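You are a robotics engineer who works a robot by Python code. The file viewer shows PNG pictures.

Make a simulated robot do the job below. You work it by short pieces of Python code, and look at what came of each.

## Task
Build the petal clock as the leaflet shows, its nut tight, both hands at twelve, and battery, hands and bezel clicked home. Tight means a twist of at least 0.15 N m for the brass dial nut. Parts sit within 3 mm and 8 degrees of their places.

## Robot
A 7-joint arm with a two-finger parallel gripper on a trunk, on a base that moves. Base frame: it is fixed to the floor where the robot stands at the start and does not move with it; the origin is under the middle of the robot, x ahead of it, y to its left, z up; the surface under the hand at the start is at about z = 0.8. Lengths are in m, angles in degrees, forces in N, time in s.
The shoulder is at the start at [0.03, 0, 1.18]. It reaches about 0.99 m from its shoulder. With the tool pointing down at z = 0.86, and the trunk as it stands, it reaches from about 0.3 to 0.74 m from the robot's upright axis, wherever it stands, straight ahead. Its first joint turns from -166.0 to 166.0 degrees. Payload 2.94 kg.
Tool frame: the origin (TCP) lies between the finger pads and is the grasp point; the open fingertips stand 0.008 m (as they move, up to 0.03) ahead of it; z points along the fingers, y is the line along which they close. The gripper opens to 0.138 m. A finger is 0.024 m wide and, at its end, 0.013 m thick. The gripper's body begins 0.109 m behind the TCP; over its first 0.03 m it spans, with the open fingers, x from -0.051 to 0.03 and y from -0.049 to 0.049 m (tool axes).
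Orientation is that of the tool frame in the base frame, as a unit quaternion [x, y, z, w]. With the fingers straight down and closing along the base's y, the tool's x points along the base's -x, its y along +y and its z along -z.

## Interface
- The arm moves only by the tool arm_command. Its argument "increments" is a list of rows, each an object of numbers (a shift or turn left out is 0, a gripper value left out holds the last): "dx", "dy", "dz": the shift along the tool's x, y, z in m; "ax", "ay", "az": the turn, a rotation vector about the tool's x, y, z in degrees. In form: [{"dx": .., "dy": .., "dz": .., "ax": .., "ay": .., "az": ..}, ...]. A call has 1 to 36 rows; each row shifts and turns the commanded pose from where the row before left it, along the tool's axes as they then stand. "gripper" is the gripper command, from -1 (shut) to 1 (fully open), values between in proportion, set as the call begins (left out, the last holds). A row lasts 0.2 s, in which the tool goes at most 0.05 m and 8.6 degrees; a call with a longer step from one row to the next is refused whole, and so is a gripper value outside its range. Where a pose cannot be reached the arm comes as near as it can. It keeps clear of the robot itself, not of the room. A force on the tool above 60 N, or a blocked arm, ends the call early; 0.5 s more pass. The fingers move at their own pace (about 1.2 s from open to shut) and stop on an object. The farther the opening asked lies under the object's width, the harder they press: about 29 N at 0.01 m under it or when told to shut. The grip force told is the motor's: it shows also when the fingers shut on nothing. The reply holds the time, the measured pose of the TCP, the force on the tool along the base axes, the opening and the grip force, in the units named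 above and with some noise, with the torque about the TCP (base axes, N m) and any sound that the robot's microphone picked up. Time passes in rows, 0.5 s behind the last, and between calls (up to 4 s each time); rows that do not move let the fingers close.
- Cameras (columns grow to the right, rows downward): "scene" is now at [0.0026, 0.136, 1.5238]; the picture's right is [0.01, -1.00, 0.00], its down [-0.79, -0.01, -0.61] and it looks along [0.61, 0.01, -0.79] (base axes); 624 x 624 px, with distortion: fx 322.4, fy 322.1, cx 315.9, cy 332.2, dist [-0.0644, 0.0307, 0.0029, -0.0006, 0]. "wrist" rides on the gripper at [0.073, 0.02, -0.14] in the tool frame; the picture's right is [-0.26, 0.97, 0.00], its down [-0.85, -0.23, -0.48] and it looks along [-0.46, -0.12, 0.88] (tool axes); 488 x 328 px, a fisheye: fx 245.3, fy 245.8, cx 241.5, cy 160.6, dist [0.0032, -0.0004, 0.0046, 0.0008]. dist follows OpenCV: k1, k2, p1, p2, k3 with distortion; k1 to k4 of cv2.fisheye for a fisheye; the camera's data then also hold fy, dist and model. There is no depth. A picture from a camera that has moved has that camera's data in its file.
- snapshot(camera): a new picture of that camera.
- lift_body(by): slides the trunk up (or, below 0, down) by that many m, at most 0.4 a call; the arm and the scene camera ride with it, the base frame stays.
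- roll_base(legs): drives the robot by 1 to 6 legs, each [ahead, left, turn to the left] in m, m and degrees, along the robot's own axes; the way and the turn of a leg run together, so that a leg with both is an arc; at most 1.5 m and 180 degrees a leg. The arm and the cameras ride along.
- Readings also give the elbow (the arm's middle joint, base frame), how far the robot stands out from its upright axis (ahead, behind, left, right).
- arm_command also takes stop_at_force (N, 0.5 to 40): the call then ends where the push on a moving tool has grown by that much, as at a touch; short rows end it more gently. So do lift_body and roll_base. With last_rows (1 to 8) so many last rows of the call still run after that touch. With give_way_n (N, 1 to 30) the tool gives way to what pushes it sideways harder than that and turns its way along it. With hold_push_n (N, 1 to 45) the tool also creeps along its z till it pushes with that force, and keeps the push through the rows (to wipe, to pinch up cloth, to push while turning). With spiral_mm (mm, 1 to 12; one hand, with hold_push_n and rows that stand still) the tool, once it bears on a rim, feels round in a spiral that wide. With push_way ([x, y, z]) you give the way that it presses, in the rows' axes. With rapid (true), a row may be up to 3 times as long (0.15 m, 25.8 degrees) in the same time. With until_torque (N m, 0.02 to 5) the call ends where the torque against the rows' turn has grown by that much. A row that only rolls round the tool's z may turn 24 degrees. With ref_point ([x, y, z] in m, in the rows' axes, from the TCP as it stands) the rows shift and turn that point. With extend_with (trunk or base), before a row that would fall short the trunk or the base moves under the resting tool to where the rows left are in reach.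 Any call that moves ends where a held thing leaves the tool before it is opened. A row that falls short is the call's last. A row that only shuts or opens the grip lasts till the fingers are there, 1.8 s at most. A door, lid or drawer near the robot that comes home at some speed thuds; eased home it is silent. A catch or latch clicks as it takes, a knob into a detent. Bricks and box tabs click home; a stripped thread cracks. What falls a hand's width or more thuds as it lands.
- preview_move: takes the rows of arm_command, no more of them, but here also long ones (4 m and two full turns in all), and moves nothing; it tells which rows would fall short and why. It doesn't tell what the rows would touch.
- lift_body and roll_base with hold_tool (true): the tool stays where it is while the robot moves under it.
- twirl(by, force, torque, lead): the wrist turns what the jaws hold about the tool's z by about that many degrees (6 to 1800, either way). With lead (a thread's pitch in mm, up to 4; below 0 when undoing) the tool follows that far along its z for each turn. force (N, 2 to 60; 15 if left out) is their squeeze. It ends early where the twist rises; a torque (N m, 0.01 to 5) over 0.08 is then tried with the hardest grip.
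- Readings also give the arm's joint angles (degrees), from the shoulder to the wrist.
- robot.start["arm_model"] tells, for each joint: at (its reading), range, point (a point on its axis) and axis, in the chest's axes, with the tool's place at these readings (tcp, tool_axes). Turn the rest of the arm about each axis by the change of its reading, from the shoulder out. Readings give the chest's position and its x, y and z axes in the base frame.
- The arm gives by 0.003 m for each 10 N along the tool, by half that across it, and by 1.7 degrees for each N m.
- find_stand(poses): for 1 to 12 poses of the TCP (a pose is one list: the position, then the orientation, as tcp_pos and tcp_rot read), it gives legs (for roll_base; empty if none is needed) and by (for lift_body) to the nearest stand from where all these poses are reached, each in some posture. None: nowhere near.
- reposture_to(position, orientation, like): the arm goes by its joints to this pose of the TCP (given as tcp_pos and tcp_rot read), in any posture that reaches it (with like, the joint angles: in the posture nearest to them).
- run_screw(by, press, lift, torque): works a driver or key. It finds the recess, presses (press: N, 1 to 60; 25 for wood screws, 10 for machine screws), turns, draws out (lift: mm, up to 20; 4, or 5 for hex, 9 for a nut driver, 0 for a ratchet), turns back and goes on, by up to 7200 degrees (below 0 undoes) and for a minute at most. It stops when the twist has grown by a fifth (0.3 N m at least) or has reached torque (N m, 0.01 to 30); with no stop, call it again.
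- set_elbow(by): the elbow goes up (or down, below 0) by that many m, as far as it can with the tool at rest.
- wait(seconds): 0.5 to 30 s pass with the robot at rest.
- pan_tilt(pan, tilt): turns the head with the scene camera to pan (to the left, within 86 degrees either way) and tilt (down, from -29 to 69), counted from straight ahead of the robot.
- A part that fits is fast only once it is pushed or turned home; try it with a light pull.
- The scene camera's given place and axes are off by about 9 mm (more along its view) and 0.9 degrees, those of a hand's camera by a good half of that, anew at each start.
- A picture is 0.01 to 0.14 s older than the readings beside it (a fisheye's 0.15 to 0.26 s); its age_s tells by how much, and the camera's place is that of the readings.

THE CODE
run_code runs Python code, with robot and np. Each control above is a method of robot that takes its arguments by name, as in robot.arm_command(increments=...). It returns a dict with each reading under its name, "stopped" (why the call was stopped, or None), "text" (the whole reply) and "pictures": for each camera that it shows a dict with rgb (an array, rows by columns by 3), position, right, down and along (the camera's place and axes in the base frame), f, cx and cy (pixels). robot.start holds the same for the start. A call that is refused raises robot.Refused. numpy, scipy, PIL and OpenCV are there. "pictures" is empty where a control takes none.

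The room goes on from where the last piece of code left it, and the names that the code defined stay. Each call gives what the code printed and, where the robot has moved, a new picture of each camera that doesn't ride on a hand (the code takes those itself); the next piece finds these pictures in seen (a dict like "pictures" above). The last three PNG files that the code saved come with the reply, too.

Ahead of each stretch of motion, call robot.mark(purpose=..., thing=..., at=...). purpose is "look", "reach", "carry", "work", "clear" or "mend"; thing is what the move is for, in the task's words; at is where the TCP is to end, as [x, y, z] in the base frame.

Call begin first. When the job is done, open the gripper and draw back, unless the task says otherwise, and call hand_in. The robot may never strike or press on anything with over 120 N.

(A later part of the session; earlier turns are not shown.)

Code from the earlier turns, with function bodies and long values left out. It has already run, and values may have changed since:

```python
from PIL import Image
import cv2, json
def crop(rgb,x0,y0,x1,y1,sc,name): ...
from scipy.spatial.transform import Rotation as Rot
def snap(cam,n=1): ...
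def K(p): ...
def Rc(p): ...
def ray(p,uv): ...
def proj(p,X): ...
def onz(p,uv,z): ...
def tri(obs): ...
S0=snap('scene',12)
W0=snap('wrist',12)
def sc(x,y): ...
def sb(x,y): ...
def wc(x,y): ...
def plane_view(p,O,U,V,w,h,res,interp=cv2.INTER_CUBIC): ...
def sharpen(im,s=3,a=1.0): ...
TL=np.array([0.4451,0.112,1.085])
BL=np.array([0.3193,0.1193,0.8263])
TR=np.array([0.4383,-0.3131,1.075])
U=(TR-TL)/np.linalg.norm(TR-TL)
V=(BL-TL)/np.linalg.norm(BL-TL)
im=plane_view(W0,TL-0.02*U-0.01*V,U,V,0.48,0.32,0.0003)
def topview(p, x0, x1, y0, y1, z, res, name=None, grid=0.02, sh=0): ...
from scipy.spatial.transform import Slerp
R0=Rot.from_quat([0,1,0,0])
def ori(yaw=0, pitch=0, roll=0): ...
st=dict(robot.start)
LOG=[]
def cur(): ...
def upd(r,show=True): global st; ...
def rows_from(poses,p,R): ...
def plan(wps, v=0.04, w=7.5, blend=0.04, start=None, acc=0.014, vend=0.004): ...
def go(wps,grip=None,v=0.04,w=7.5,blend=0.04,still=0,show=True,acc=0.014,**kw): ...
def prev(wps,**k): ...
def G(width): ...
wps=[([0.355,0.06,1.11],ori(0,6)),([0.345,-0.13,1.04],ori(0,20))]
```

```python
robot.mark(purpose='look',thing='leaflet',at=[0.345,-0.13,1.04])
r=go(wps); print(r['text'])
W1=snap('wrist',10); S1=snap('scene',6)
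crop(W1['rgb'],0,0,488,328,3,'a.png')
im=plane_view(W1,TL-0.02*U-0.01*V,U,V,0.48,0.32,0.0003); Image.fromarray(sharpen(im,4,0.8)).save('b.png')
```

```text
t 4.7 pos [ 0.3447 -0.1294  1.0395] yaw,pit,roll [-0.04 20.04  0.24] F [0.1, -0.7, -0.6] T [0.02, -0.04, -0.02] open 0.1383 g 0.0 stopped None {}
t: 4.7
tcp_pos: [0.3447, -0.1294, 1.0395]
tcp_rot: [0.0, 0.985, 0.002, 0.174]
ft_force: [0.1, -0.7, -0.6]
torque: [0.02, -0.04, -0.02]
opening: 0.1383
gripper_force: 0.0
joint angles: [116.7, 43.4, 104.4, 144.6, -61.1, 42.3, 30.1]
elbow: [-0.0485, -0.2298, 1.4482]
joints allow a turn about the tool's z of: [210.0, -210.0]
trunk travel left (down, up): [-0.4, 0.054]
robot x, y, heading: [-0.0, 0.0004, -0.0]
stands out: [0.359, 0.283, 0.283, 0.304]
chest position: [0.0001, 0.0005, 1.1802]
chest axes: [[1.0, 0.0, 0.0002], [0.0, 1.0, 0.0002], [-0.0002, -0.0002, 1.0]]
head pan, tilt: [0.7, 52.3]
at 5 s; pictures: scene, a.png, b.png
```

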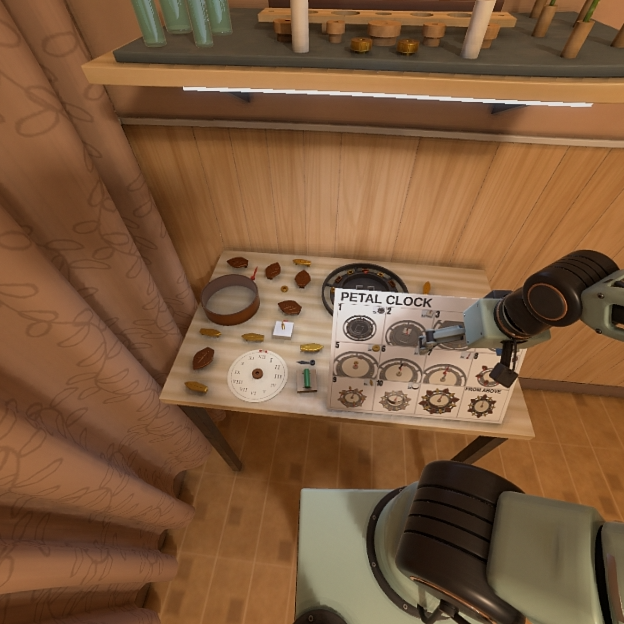

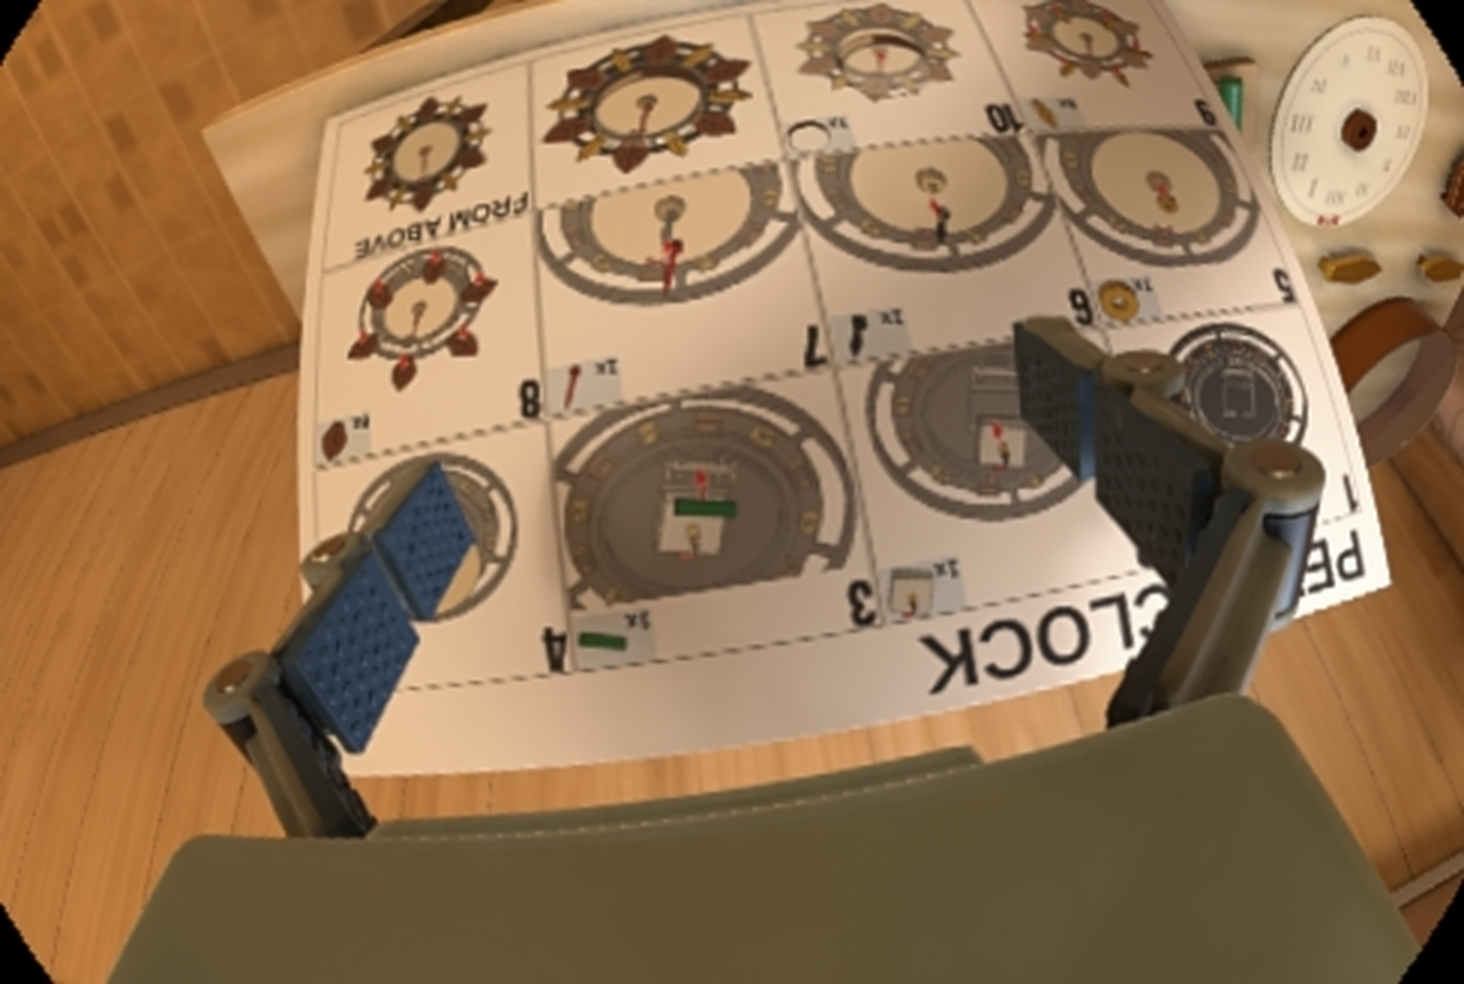

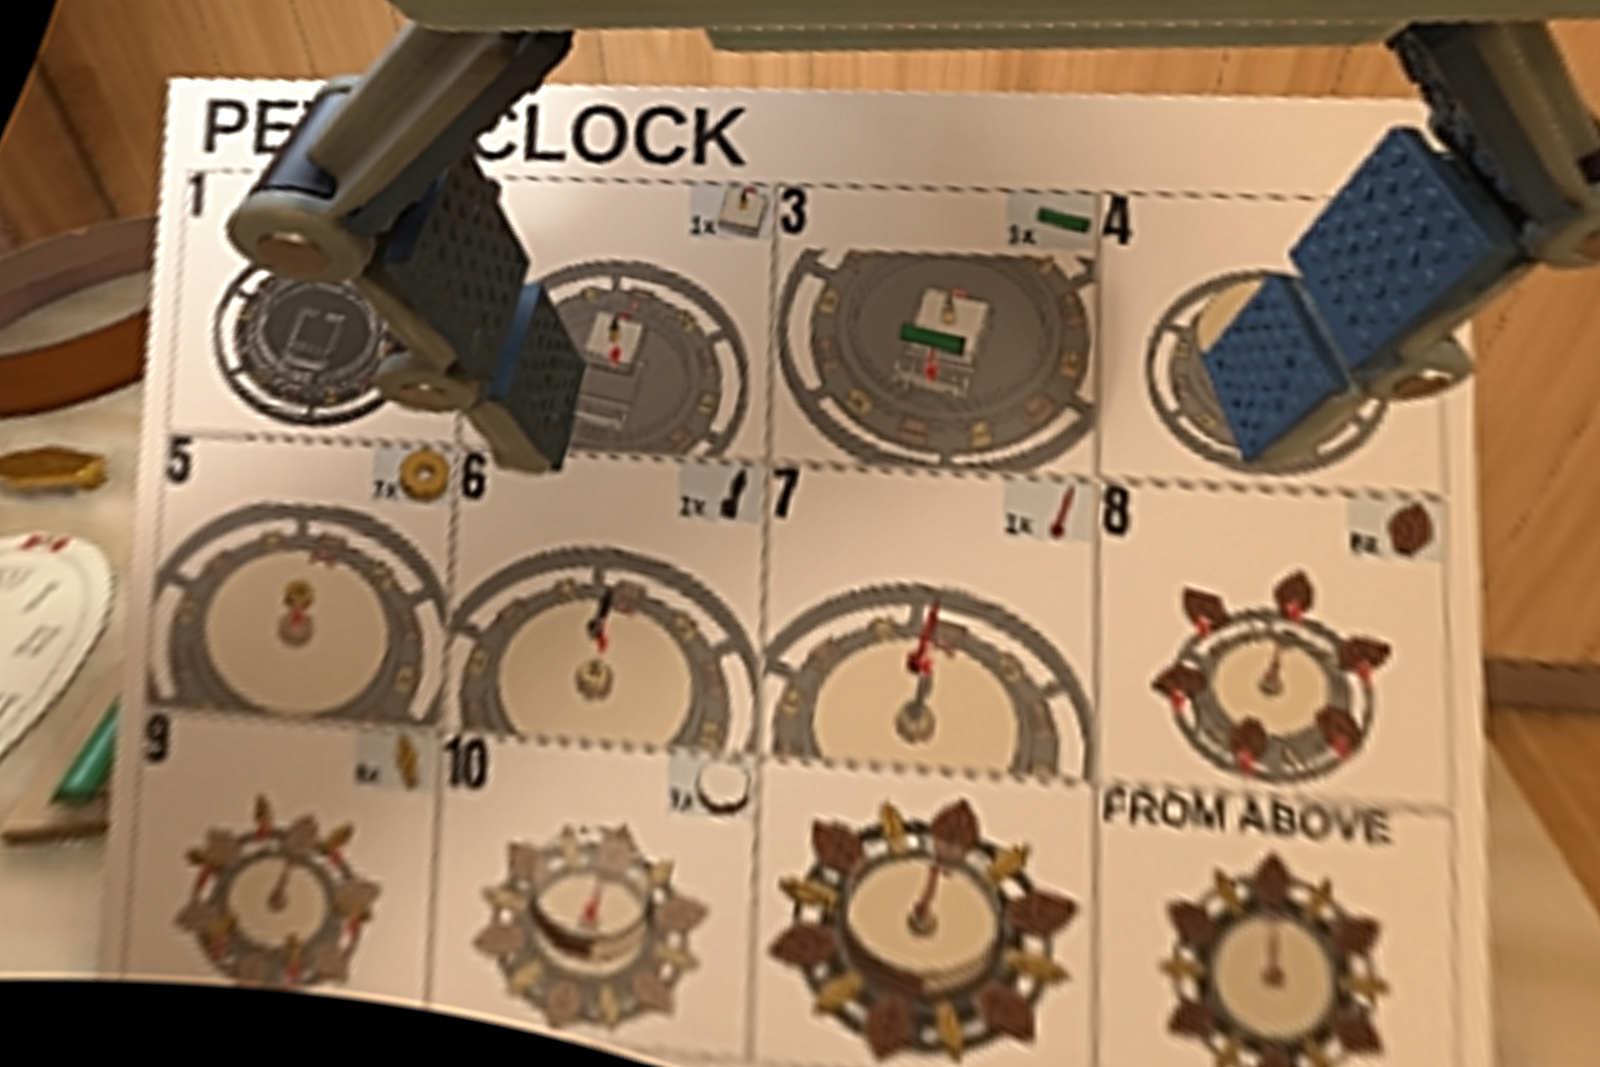

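```python
W1=snap('wrist',30); S1=snap('scene',30)
im=plane_view(W1,TL+0.20*U+0.04*V,U,V,0.13,0.10,0.0001); Image.fromarray(sharpen(im,10,0.8)).save('a.png')
im=plane_view(W1,TL+0.20*U+0.13*V,U,V,0.23,0.20,0.00017); Image.fromarray(sharpen(im,7,0.8)).save('b.png')
im=np.array(Image.fromarray(S1['rgb']).crop((175,245,335,410)).resize((160*8,165*8),Image.LANCZOS)); Image.fromarray(sharpen(im,7,0.7)).save('c.png')
```

```text
at 5 s; pictures: a.png, b.png, c.png
```

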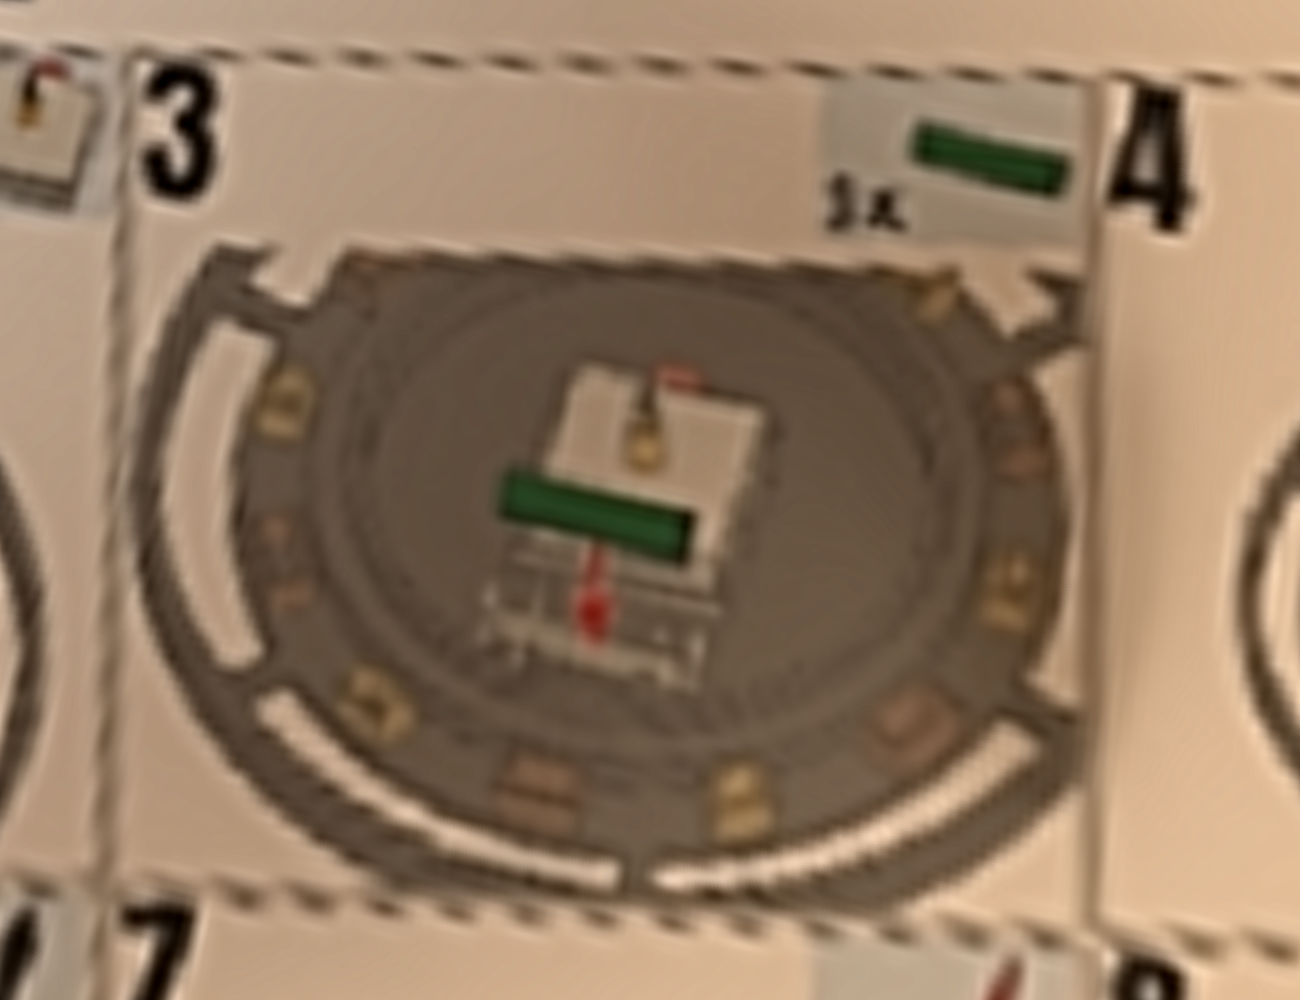

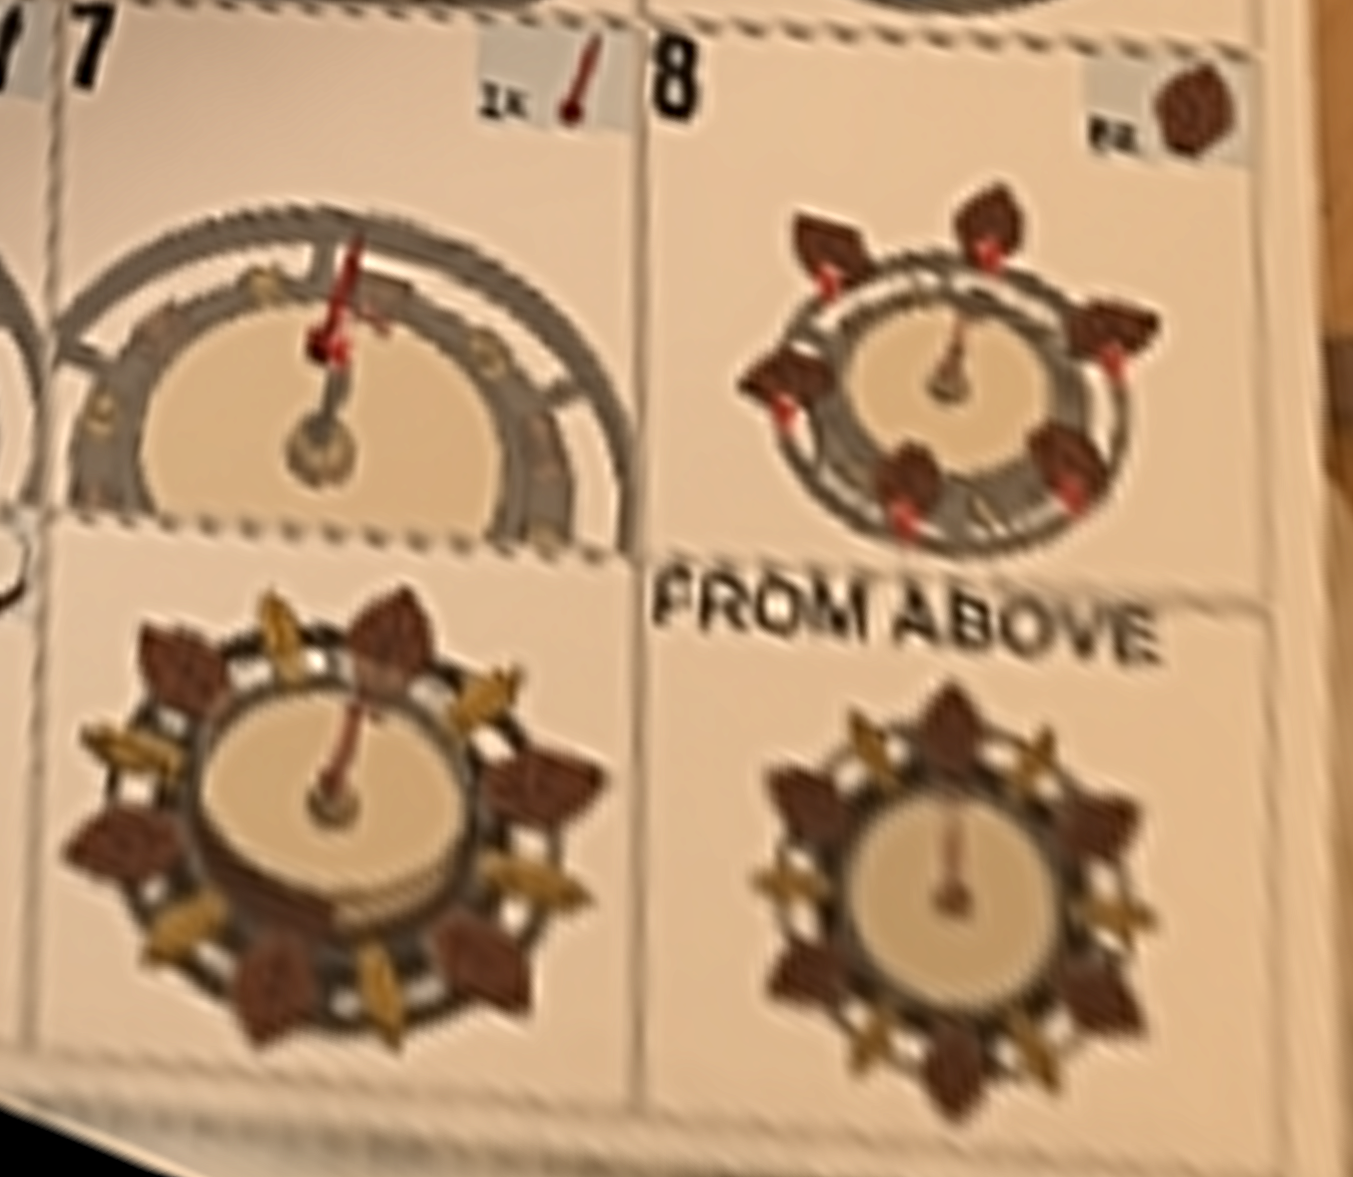

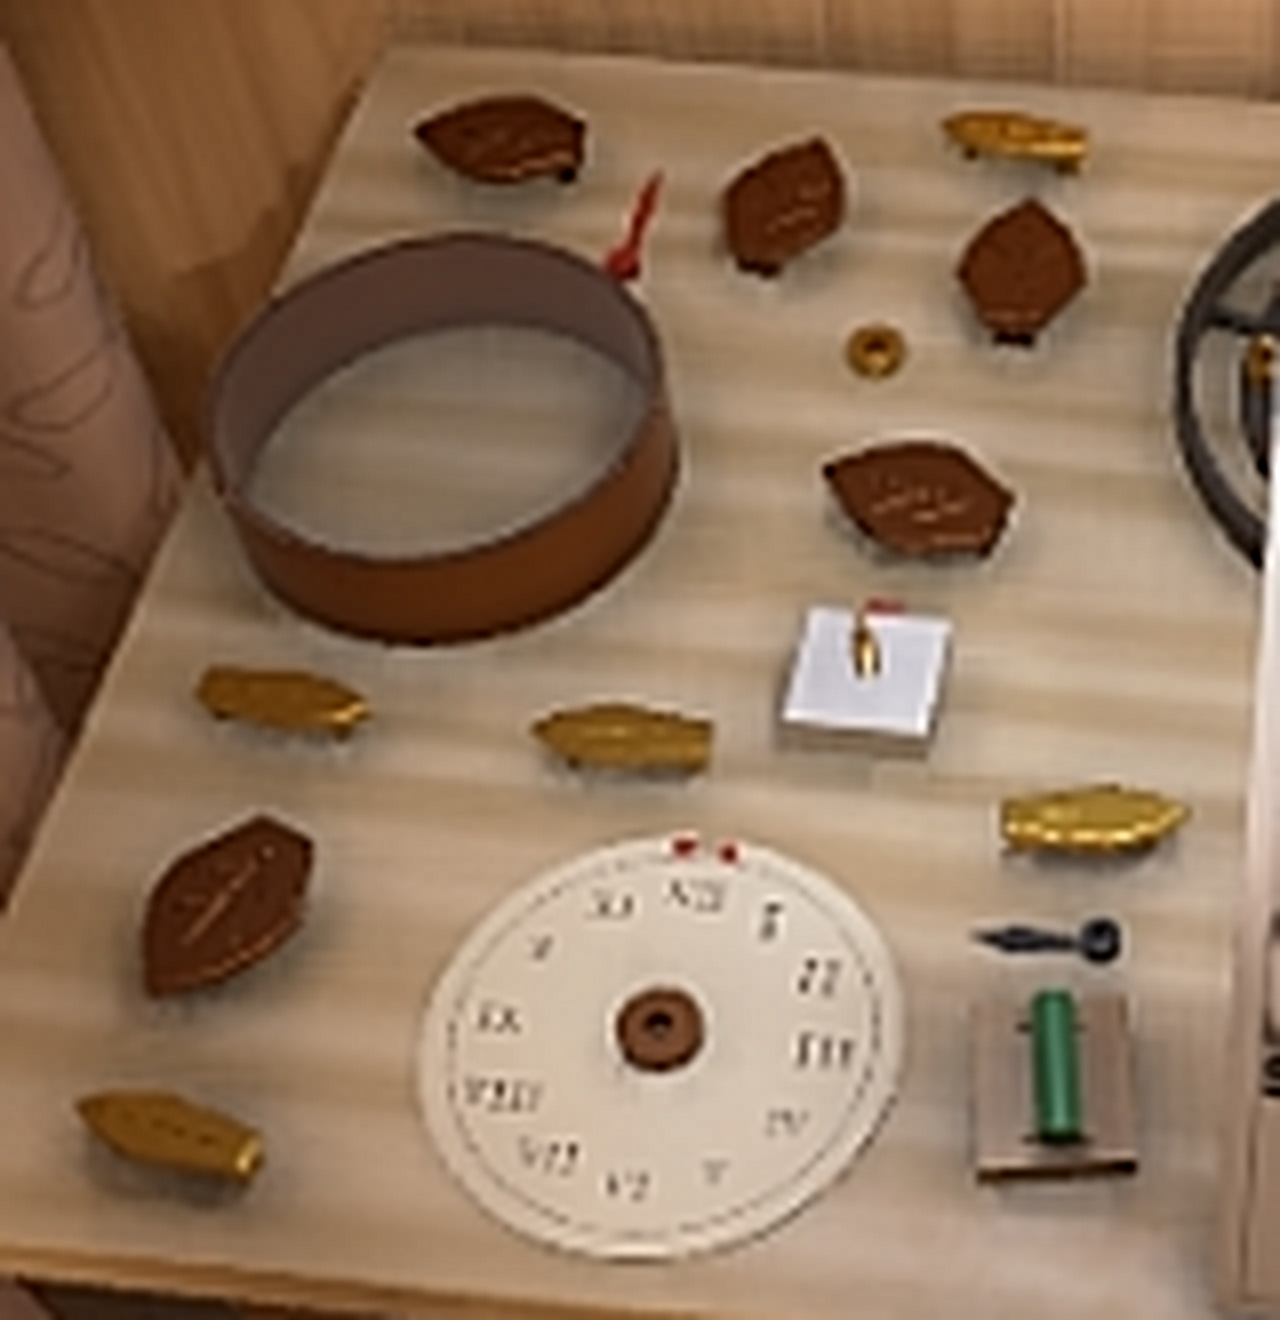

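```python
for i in range(4):
    s=robot.snapshot(camera='wrist'); p=s['pictures']['wrist']; print(p['position'],p['along'],p['right'],p['age_s'],s['taken'])
print(s['text'])
p,R=cur(); print(R.inv().apply(W1['position']-p), R.inv().apply(Rc(W1).T))
print(R0.inv().apply(W0['position']-np.array(robot.start['tcp_pos'])), R0.inv().apply(Rc(W0).T))
def draw(p,pts,box,scl,name,col=(0,255,0),sh=0,lines=None):
    x0,y0,x1,y1=box
    im=np.array(Image.fromarray(p['rgb']).crop(box).resize((int((x1-x0)*scl),int((y1-y0)*scl)),Image.BICUBIC))
    if sh: im=sharpen(im,scl,sh)
    im=np.ascontiguousarray(im)
    if pts is not None and len(pts):
        for u,v in proj(p,pts): cv2.circle(im,(int(round((u+.5-x0)*scl)),int(round((v+.5-y0)*scl))),2,col,-1)
    for L in lines or []:
        q=((proj(p,L)+.5-[x0,y0])*scl*16).round().astype(np.int32); cv2.polylines(im,[q],False,col,1,cv2.LINE_AA,4)
    for x in range((x0//10+1)*10,x1,10):
        c=int((x+.5-x0)*scl); cv2.line(im,(c,0),(c,8),(0,255,255),1); 
        if scl>=4 or x%20==0: cv2.putText(im,str(x),(c-12,20),0,0.35,(0,255,255),1)
    for y in range((y0//10+1)*10,y1,10):
        c=int((y+.5-y0)*scl); cv2.line(im,(0,c),(8,c),(0,255,255),1); cv2.putText(im,str(y),(10,c+4),0,0.35,(0,255,255),1)
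    if name: Image.fromarray(im).save(name)
    return im
tips=[p+R.apply([sx*0.012,sy*0.0691,z]) for sx in(-1,1) for sy in(-1,1) for z in (0.008,-0.02)]
draw(W1,tips,(90,130,190,260),9,'a.png'); draw(W1,tips,(320,90,420,210),9,'b.png');
```

```text
[ 0.2287 -0.1093  1.1452] [ 0.7342 -0.1205 -0.6682] [0.2449 0.9648 0.0952] 0.193 
[ 0.2287 -0.1093  1.1452] [ 0.7342 -0.1205 -0.6682] [0.2449 0.9648 0.0952] 0.193 
[ 0.2287 -0.1093  1.1452] [ 0.7342 -0.1205 -0.6682] [0.2449 0.9648 0.0952] 0.193 
[ 0.2287 -0.1093  1.1452] [ 0.7342 -0.1205 -0.6682] [0.2449 0.9648 0.0952] 0.193 
taken
[ 0.0728  0.0206 -0.139 ] [[-0.262   0.965  -0.0017]
 [-0.8478 -0.231  -0.4772]
 [-0.4609 -0.1236  0.8788]]
[ 0.0717  0.0204 -0.1399] [[-0.2632  0.9648 -0.0004]
 [-0.8482 -0.2316 -0.4764]
 [-0.4597 -0.125   0.8793]]
at 5 s; pictures: a.png, b.png
```

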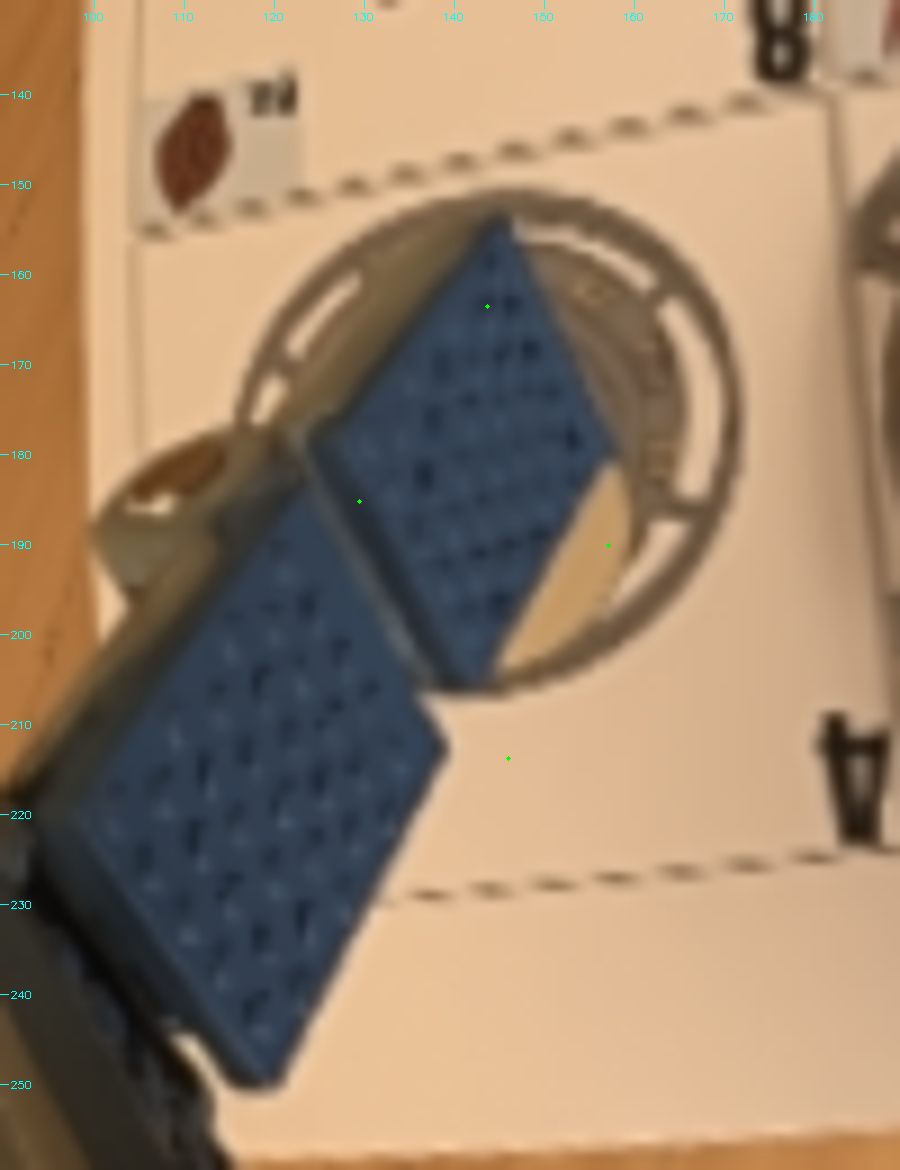

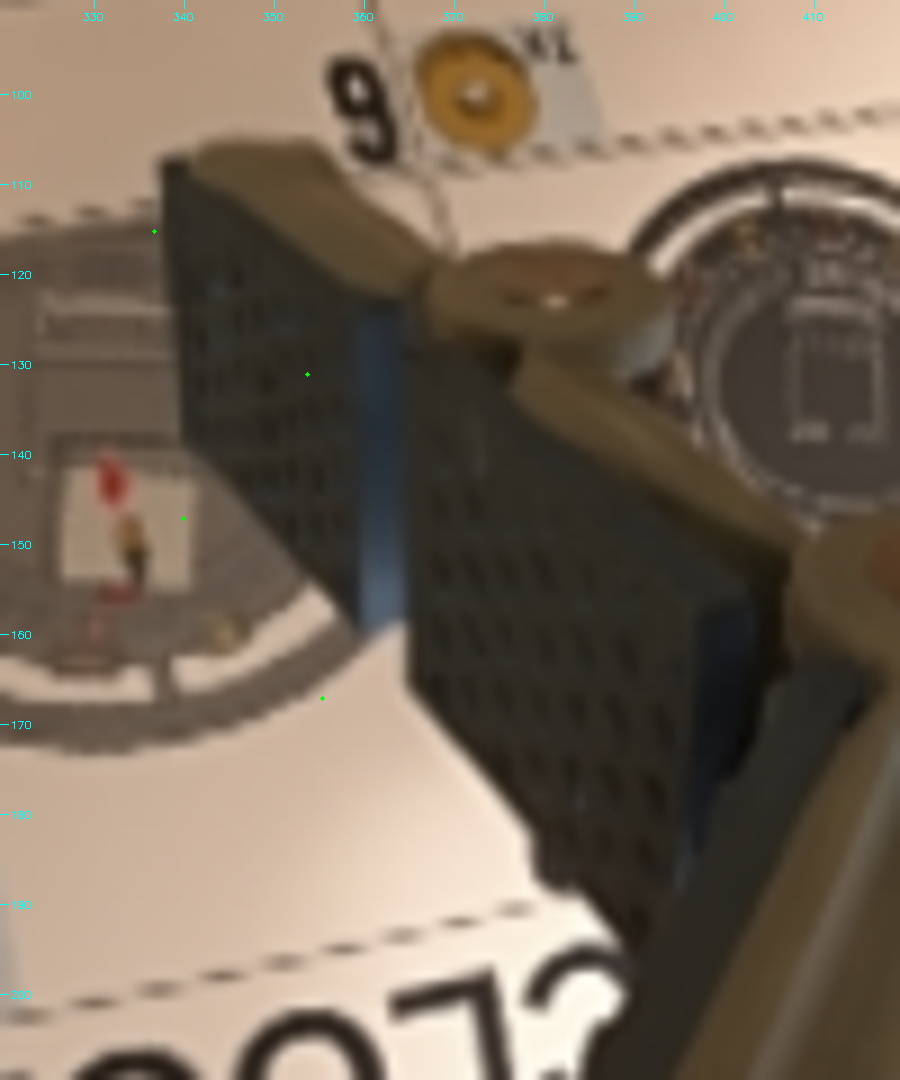

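```python
from scipy.optimize import least_squares
from scipy.sparse import lil_matrix
MP=np.array([0.073,0.02,-0.14])
_al=np.array([-0.4597,-0.125,0.8793]); _r=np.array([-0.2632,0.9648,0]); _al/=np.linalg.norm(_al); _r-=_al*(_r@_al); _r/=np.linalg.norm(_r)
MR=np.array([_r,np.cross(_al,_r),_al]).T   # camera axes in tool frame
def toolpose(p):
    Rt=Rot.from_matrix(Rc(p)@MR.T); return p['position']-Rt.apply(MP),Rt
CAL={'wrist':np.zeros(6),'scene':np.zeros(6)}
def kind(p): return 'wrist' if p['model']=='fisheye' else 'scene'
def C(p,cal=None):
    d=(cal or CAL)[kind(p)]; q=dict(p); R=Rc(p)
    q['position']=p['position']+R@d[:3]; R2=R@Rot.from_rotvec(d[3:]).as_matrix()
    q['right'],q['down'],q['along']=R2.T; return q
def patch(p,X,n,half,res):
    n=np.array(n,float); n/=np.linalg.norm(n); u=np.cross(n,[1,0,0]) if abs(n[2])>0.9 else np.cross(n,[0,0,1]); u/=np.linalg.norm(u); v=np.cross(n,u)
    k=int(round(half/res)); g=np.arange(-k,k+1)*res; gx,gy=np.meshgrid(g,g)
    P=X+gx[...,None]*u+gy[...,None]*v; uv=proj(p,P.reshape(-1,3)).reshape(gx.shape+(2,)).astype(np.float32)
    h,w=p['rgb'].shape[:2]
    ok=uv[...,0].min()>1 and uv[...,1].min()>1 and uv[...,0].max()<w-2 and uv[...,1].max()<h-2
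    im=cv2.remap(p['rgbf'].astype(np.float32),uv[...,0],uv[...,1],cv2.INTER_CUBIC)
    return im,u,v,ok
def match(pa,pb,X,n,half=0.015,srch=0.012,res=0.0005,blur=2):
    A,u,v,ok=patch(pa,X,n,half,res); B,u,v,ok2=patch(pb,X,n,half+srch,res)
    if not(ok and ok2): return None,0
    A=cv2.GaussianBlur(A,(0,0),blur); B=cv2.GaussianBlur(B,(0,0),blur)
    M=cv2.matchTemplate(B.mean(2),A.mean(2),cv2.TM_CCOEFF_NORMED); j,i=np.unravel_index(M.argmax(),M.shape)
    if not(0<i<M.shape[1]-1 and 0<j<M.shape[0]-1): return None,0
    di=0.5*(M[j,i-1]-M[j,i+1])/(M[j,i-1]-2*M[j,i]+M[j,i+1]); dj=0.5*(M[j-1,i]-M[j+1,i])/(M[j-1,i]-2*M[j,i]+M[j+1,i])
    c=(M.shape[0]-1)/2
    return proj(pb,X+u*(i+di-c)*res+v*(j+dj-c)*res)[0],M[j,i]
VIEWS={'W0':W0,'W1':W1,'S0':S0,'S1':S1}
PTS={}  # name -> {view: uv}
FING=[] # (view, tool point, uv, sigma px)
FING+= [('W1',[0.012,-0.0691,0.008],(145.3,152.8),1.2),('W1',[-0.012,-0.0691,0.008],(158.3,180),1.2),('W1',[0.012,0.0691,0.008],(337.4,107.2),1.2),('W1',[-0.012,0.0691,0.008],(339.8,139),1.2)]
XYZ={}
def BA(show=True,sig=0.3):
    names=[k for k in PTS if len(PTS[k])>=2]
    X0=np.array([tri([(C(VIEWS[v]),np.array(uv)) for v,uv in PTS[k].items()])[0] for k in names])
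    byv={}
    for i,k in enumerate(names):
        for v,uv in PTS[k].items(): byv.setdefault(v,[]).append((i,uv))
    byv={v:(np.array([a for a,b in L]),np.array([b for a,b in L])) for v,L in byv.items()}
    pri=np.r_[[0.0035]*3,[np.radians(0.4)]*3,[0.005,0.005,0.008],[np.radians(0.6)]*3]
    def f(x):
        cal={'wrist':x[:6],'scene':x[6:12]}; X=x[12:].reshape(-1,3); out=[]
        for v,(ii,uv) in byv.items(): out.append(((proj(C(VIEWS[v],cal),X[ii])-uv)/sig).ravel())
        for v,tp,uv,s in FING:
            p,R=toolpose(VIEWS[v]); out.append((proj(C(VIEWS[v],cal),p+R.apply(tp))[0]-uv)/s)
        out.append(x[:12]/pri); return np.concatenate(out)
    x0=np.r_[CAL['wrist'],CAL['scene'],X0.ravel()]
    r=least_squares(f,x0,loss='soft_l1',x_scale=np.r_[pri,np.full(X0.size,0.005)],max_nfev=40)
    CAL['wrist']=r.x[:6]; CAL['scene']=r.x[6:12]
    for k,X in zip(names,r.x[12:].reshape(-1,3)): XYZ[k]=X
    sd=np.sqrt(np.diag(np.linalg.pinv(r.jac.T@r.jac))[:12])
    if show:
        sc_=np.array([1000]*3+[57.3]*3)
        print('wrist',np.round(CAL['wrist']*sc_,2),'sd',np.round(sd[:6]*sc_,2)); print('scene',np.round(CAL['scene']*sc_,2),'sd',np.round(sd[6:]*sc_,2))
        for v,(ii,uv) in byv.items():
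            e=proj(C(VIEWS[v]),r.x[12:].reshape(-1,3)[ii])-uv; print(v,len(ii),'rms',np.round(np.sqrt((e**2).mean()),2),'max',np.round(np.abs(e).max(),2),end='; ')
        print()
        for v,tp,uv,s in FING:
            p,R=toolpose(VIEWS[v]); print(np.round(proj(C(VIEWS[v]),p+R.apply(tp))[0]-uv,1),end=' ')
        print()
# hand-picked seeds
def w1(x,y): return (x/3-.5,y/3-.5)
def wb(x,y): return (x/5-.5,10+y/5-.5)
def s6(x,y): return (320+x/6-.5,280+y/6-.5)
def s8(x,y): return (175+x/8-.5,245+y/8-.5)
PTS['hub']={'W0':wc(865,141),'W1':w1(1359,131),'S0':s8(660,1028)}
PTS['TL']={'W0':wb(1315,896),'W1':w1(1391,585),'S0':s6(90,48)}
PTS['nutic']={'W0':wb(843,472),'W1':w1(1119,301),'S0':s6(337,408)}
PTS['p6']={'W0':wb(683,374),'W1':w1(932,181),'S0':s6(474,563)}
PTS['p7']={'W0':wb(435,445),'W1':w1(670,209),'S0':s6(737,597)}
PTS['p9']={'W0':wb(1012,166),'W1':w1(1087,37),'S0':s6(194,706)}
PTS['p11']={'W0':wb(476,338),'W1':w1(647,101),'S0':s6(715,722)}
PTS['bat3']={'W0':wb(317,746),'W1':w1(705,508),'S0':s6(812,318)}
PTS['nut']={'W0':wc(841,492),'S0':s8(876,351)}
PTS['mvtab']={'W0':wc(819,369),'S0':s8(885,606)}
PTS['red']={'W0':wc(591,609),'S0':sb(278,158)}
BA(sig=0.6); print(XYZ)
```

```text
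wrist [-0.28  4.88 -0.65 -0.51  0.14 -0.77] sd [0.94 1.39 1.07 0.45 0.24 0.15]
scene [-5.16 -2.09 -4.86 -0.4   0.05 -0.22] sd [4.23 4.1  2.79 0.37 0.33 0.24]
W0 11 rms 0.25 max 1.04; W1 8 rms 0.16 max 0.36; S0 11 rms 0.14 max 0.33; 
[0.2 0.3] [-0.1 -0. ] [-0.2  0. ] [0.3 0.1] 
{'hub': array([0.4168, 0.2961, 0.8078]), 'TL': array([0.4705, 0.1094, 1.0652]), 'nutic': array([0.4004, 0.0156, 0.9533]), 'p6': array([ 0.3667, -0.0407,  0.902 ]), 'p7': array([ 0.3567, -0.14  ,  0.8958]), 'p9': array([0.3387, 0.0599, 0.8382]), 'p11': array([ 0.3279, -0.1405,  0.8485]), 'bat3': array([ 0.4133, -0.148 ,  0.995 ]), 'nut': array([0.72  , 0.2492, 0.8106]), 'mvtab': array([0.5841, 0.2347, 0.8184]), 'red': array([ 0.8053, -0.0117,  0.8104])}
at 5 s; pictures: none, as the robot has not moved
```

```python
def fitplane(P):
    P=np.array(P); c=P.mean(0); n=np.linalg.svd(P-c)[2][-1]; return c,n*np.sign(n[2])
def autopts(ref,others,c,n,pix,prefix,half=0.012,srch=0.006,thr=0.88,masks=None,res=0.0005,blur=2):
    pr=C(VIEWS[ref]); cnt=0
    for i,uv in enumerate(pix):
        d=ray(pr,uv)[0]; X=pr['position']+d*((c-pr['position'])@n)/(d@n); ob={ref:np.array(uv,float)}
        for o in others:
            m,s=match(pr,C(VIEWS[o]),X,n,half,srch,res,blur)
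            if s>thr: ob[o]=m
        if len(ob)>1: PTS['%s%d'%(prefix,i)]=ob; cnt+=1
    print(prefix,cnt,'of',len(pix))
def corners(p,poly,N=80,d=8,q=0.03):
    m=np.zeros(p['rgb'].shape[:2],np.uint8); cv2.fillPoly(m,[np.array(poly,np.int32)],255)
    return cv2.goodFeaturesToTrack(cv2.cvtColor(p['rgb'],cv2.COLOR_RGB2GRAY),N,q,d,mask=m,blockSize=5).reshape(-1,2)
LC,LN=fitplane([XYZ[k] for k in ['TL','nutic','p6','p7','p9','p11','bat3']]); print(LC,LN)
VIEWS['W1']=W1; VIEWS['S1']=S1
pix=corners(S0,[(338,292),(480,298),(470,412),(333,405)],110,6)
autopts('S0',['W0','W1'],LC,LN,pix,'L',half=0.016,blur=3)
pix=corners(S0,[(232,352),(285,352),(285,400),(232,400)],20,5)
autopts('S0',['W0','W1'],np.array([0.4,0.3,0.802]),np.array([0,0,1.]),pix,'D',half=0.014,blur=3,thr=0.8)
for k in ['TL','nutic','p6','p7','p9','p11','bat3']: PTS.pop(k)
BA(sig=0.3)
LC,LN=fitplane([XYZ[k] for k in XYZ if k[0]=='L']); print(LC,LN,np.std([(XYZ[k]-LC)@LN for k in XYZ if k[0]=='L']))
print(np.array([XYZ[k] for k in XYZ if k[0]=='D']),[XYZ[k] for k in ['hub','nut','mvtab','red']])
```

```text
[ 0.382  -0.0406  0.9283] [-0.8665  0.0624  0.4952]
L 89 of 99
D 20 of 20
wrist [-0.2   4.78 -1.   -0.54  0.1  -0.8 ] sd [0.53 0.99 1.   0.28 0.05 0.09]
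scene [-7.78 -2.84 -5.63 -0.41  0.22 -0.21] sd [1.78 3.04 1.24 0.28 0.14 0.09]
W0 111 rms 0.07 max 0.38; W1 90 rms 0.08 max 0.6; S0 113 rms 0.09 max 0.44; 
[0.4 0.2] [ 0.1 -0.1] [-0.3  0.1] [0.2 0.2] 
[ 0.38   -0.0444  0.9248] [-0.8679  0.0653  0.4924] 0.0002803783240129643
[[0.408  0.3046 0.8044]
 [0.4115 0.2861 0.8033]
 [0.4271 0.2901 0.8045]
 [0.4224 0.3074 0.8092]
 [0.485  0.2889 0.8042]
 [0.4122 0.2398 0.803 ]
 [0.4217 0.3496 0.8035]
 [0.3957 0.3508 0.8032]
 [0.4416 0.2475 0.8039]
 [0.3735 0.322  0.8033]
 [0.466  0.2628 0.8042]
 [0.4652 0.3189 0.8042]
 [0.4685 0.287  0.8045]
 [0.3638 0.3008 0.8023]
 [0.4488 0.3406 0.8045]
 [0.3933 0.3377 0.8028]
 [0.3857 0.2555 0.8031]
 [0.3693 0.2739 0.8027]
 [0.382  0.3436 0.8029]
 [0.3468 0.3143 0.8035]] [array([0.417 , 0.2962, 0.8075]), array([0.7183, 0.2485, 0.8129]), array([0.5833, 0.2343, 0.8199]), array([ 0.8094, -0.0131,  0.8073])]
at 5 s; pictures: none, as the robot has not moved
```

```python
topview(C(W0),0.3,0.92,-0.3,0.56,0.808,0.0006,'a.png',0.05);
topview(C(S1),0.3,0.92,-0.3,0.56,0.808,0.0006,'b.png',0.05);
print(onz(C(S1),[(161,399),(223,250),(485,270),(534,435)],0.80))
print(onz(C(S1),[(236,470),(242,466)],0.0))
for x in (0.6,0.7,0.8,0.9):
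    d=ray(C(S1),[(83,78),(300,90),(600,103),(300,128)]); print(x,(C(S1)['position']+d*((x-C(S1)['position'][0])/d[:,0])[:,None]).round(3).tolist())
for P in ([0.74,0,0.85],[0.81,0,0.85],[0.85,0,0.85],[0.72,0.25,0.84],[0.78,0.35,0.84],[0.87,0.42,0.84]):
    print(P,robot.find_stand(poses=[P+[0,1,0,0]])['text'])
```

```text
[[ 0.3436  0.5287  0.8   ]
 [ 0.9231  0.4834  0.8   ]
 [ 0.8379 -0.4311  0.8   ]
 [ 0.2638 -0.3702  0.8   ]]
[[0.3766 0.5025 0.    ]
 [0.3947 0.4778 0.    ]]
0.6 [[0.6, 0.509, 1.387], [0.6, 0.175, 1.372], [0.6, -0.304, 1.362], [0.6, 0.177, 1.317]]
0.7 [[0.7, 0.57, 1.363], [0.7, 0.18, 1.346], [0.7, -0.378, 1.333], [0.7, 0.182, 1.282]]
0.8 [[0.8, 0.631, 1.339], [0.8, 0.185, 1.32], [0.8, -0.453, 1.305], [0.8, 0.188, 1.246]]
0.9 [[0.9, 0.692, 1.315], [0.9, 0.191, 1.293], [0.9, -0.527, 1.277], [0.9, 0.193, 1.21]]
[0.74, 0, 0.85] legs: [[0.15, 0.0, 0.0]]
by: 0.0
[0.81, 0, 0.85] legs: [[0.3, 0.0, 0.0]]
by: -0.3
[0.85, 0, 0.85] legs: [[0.3, 0.0, 0.0]]
by: -0.3
[0.72, 0.25, 0.84] legs: [[0.15, 0.075, 0.0]]
by: 0.0
[0.78, 0.35, 0.84] legs: [[0.3, 0.15, 0.0]]
by: -0.3
[0.87, 0.42, 0.84] legs: [[0.375, 0.15, 0.0], [0.0, 0.0, 15.0]]
by: -0.3
at 5 s; pictures: scene, a.png, b.png
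```

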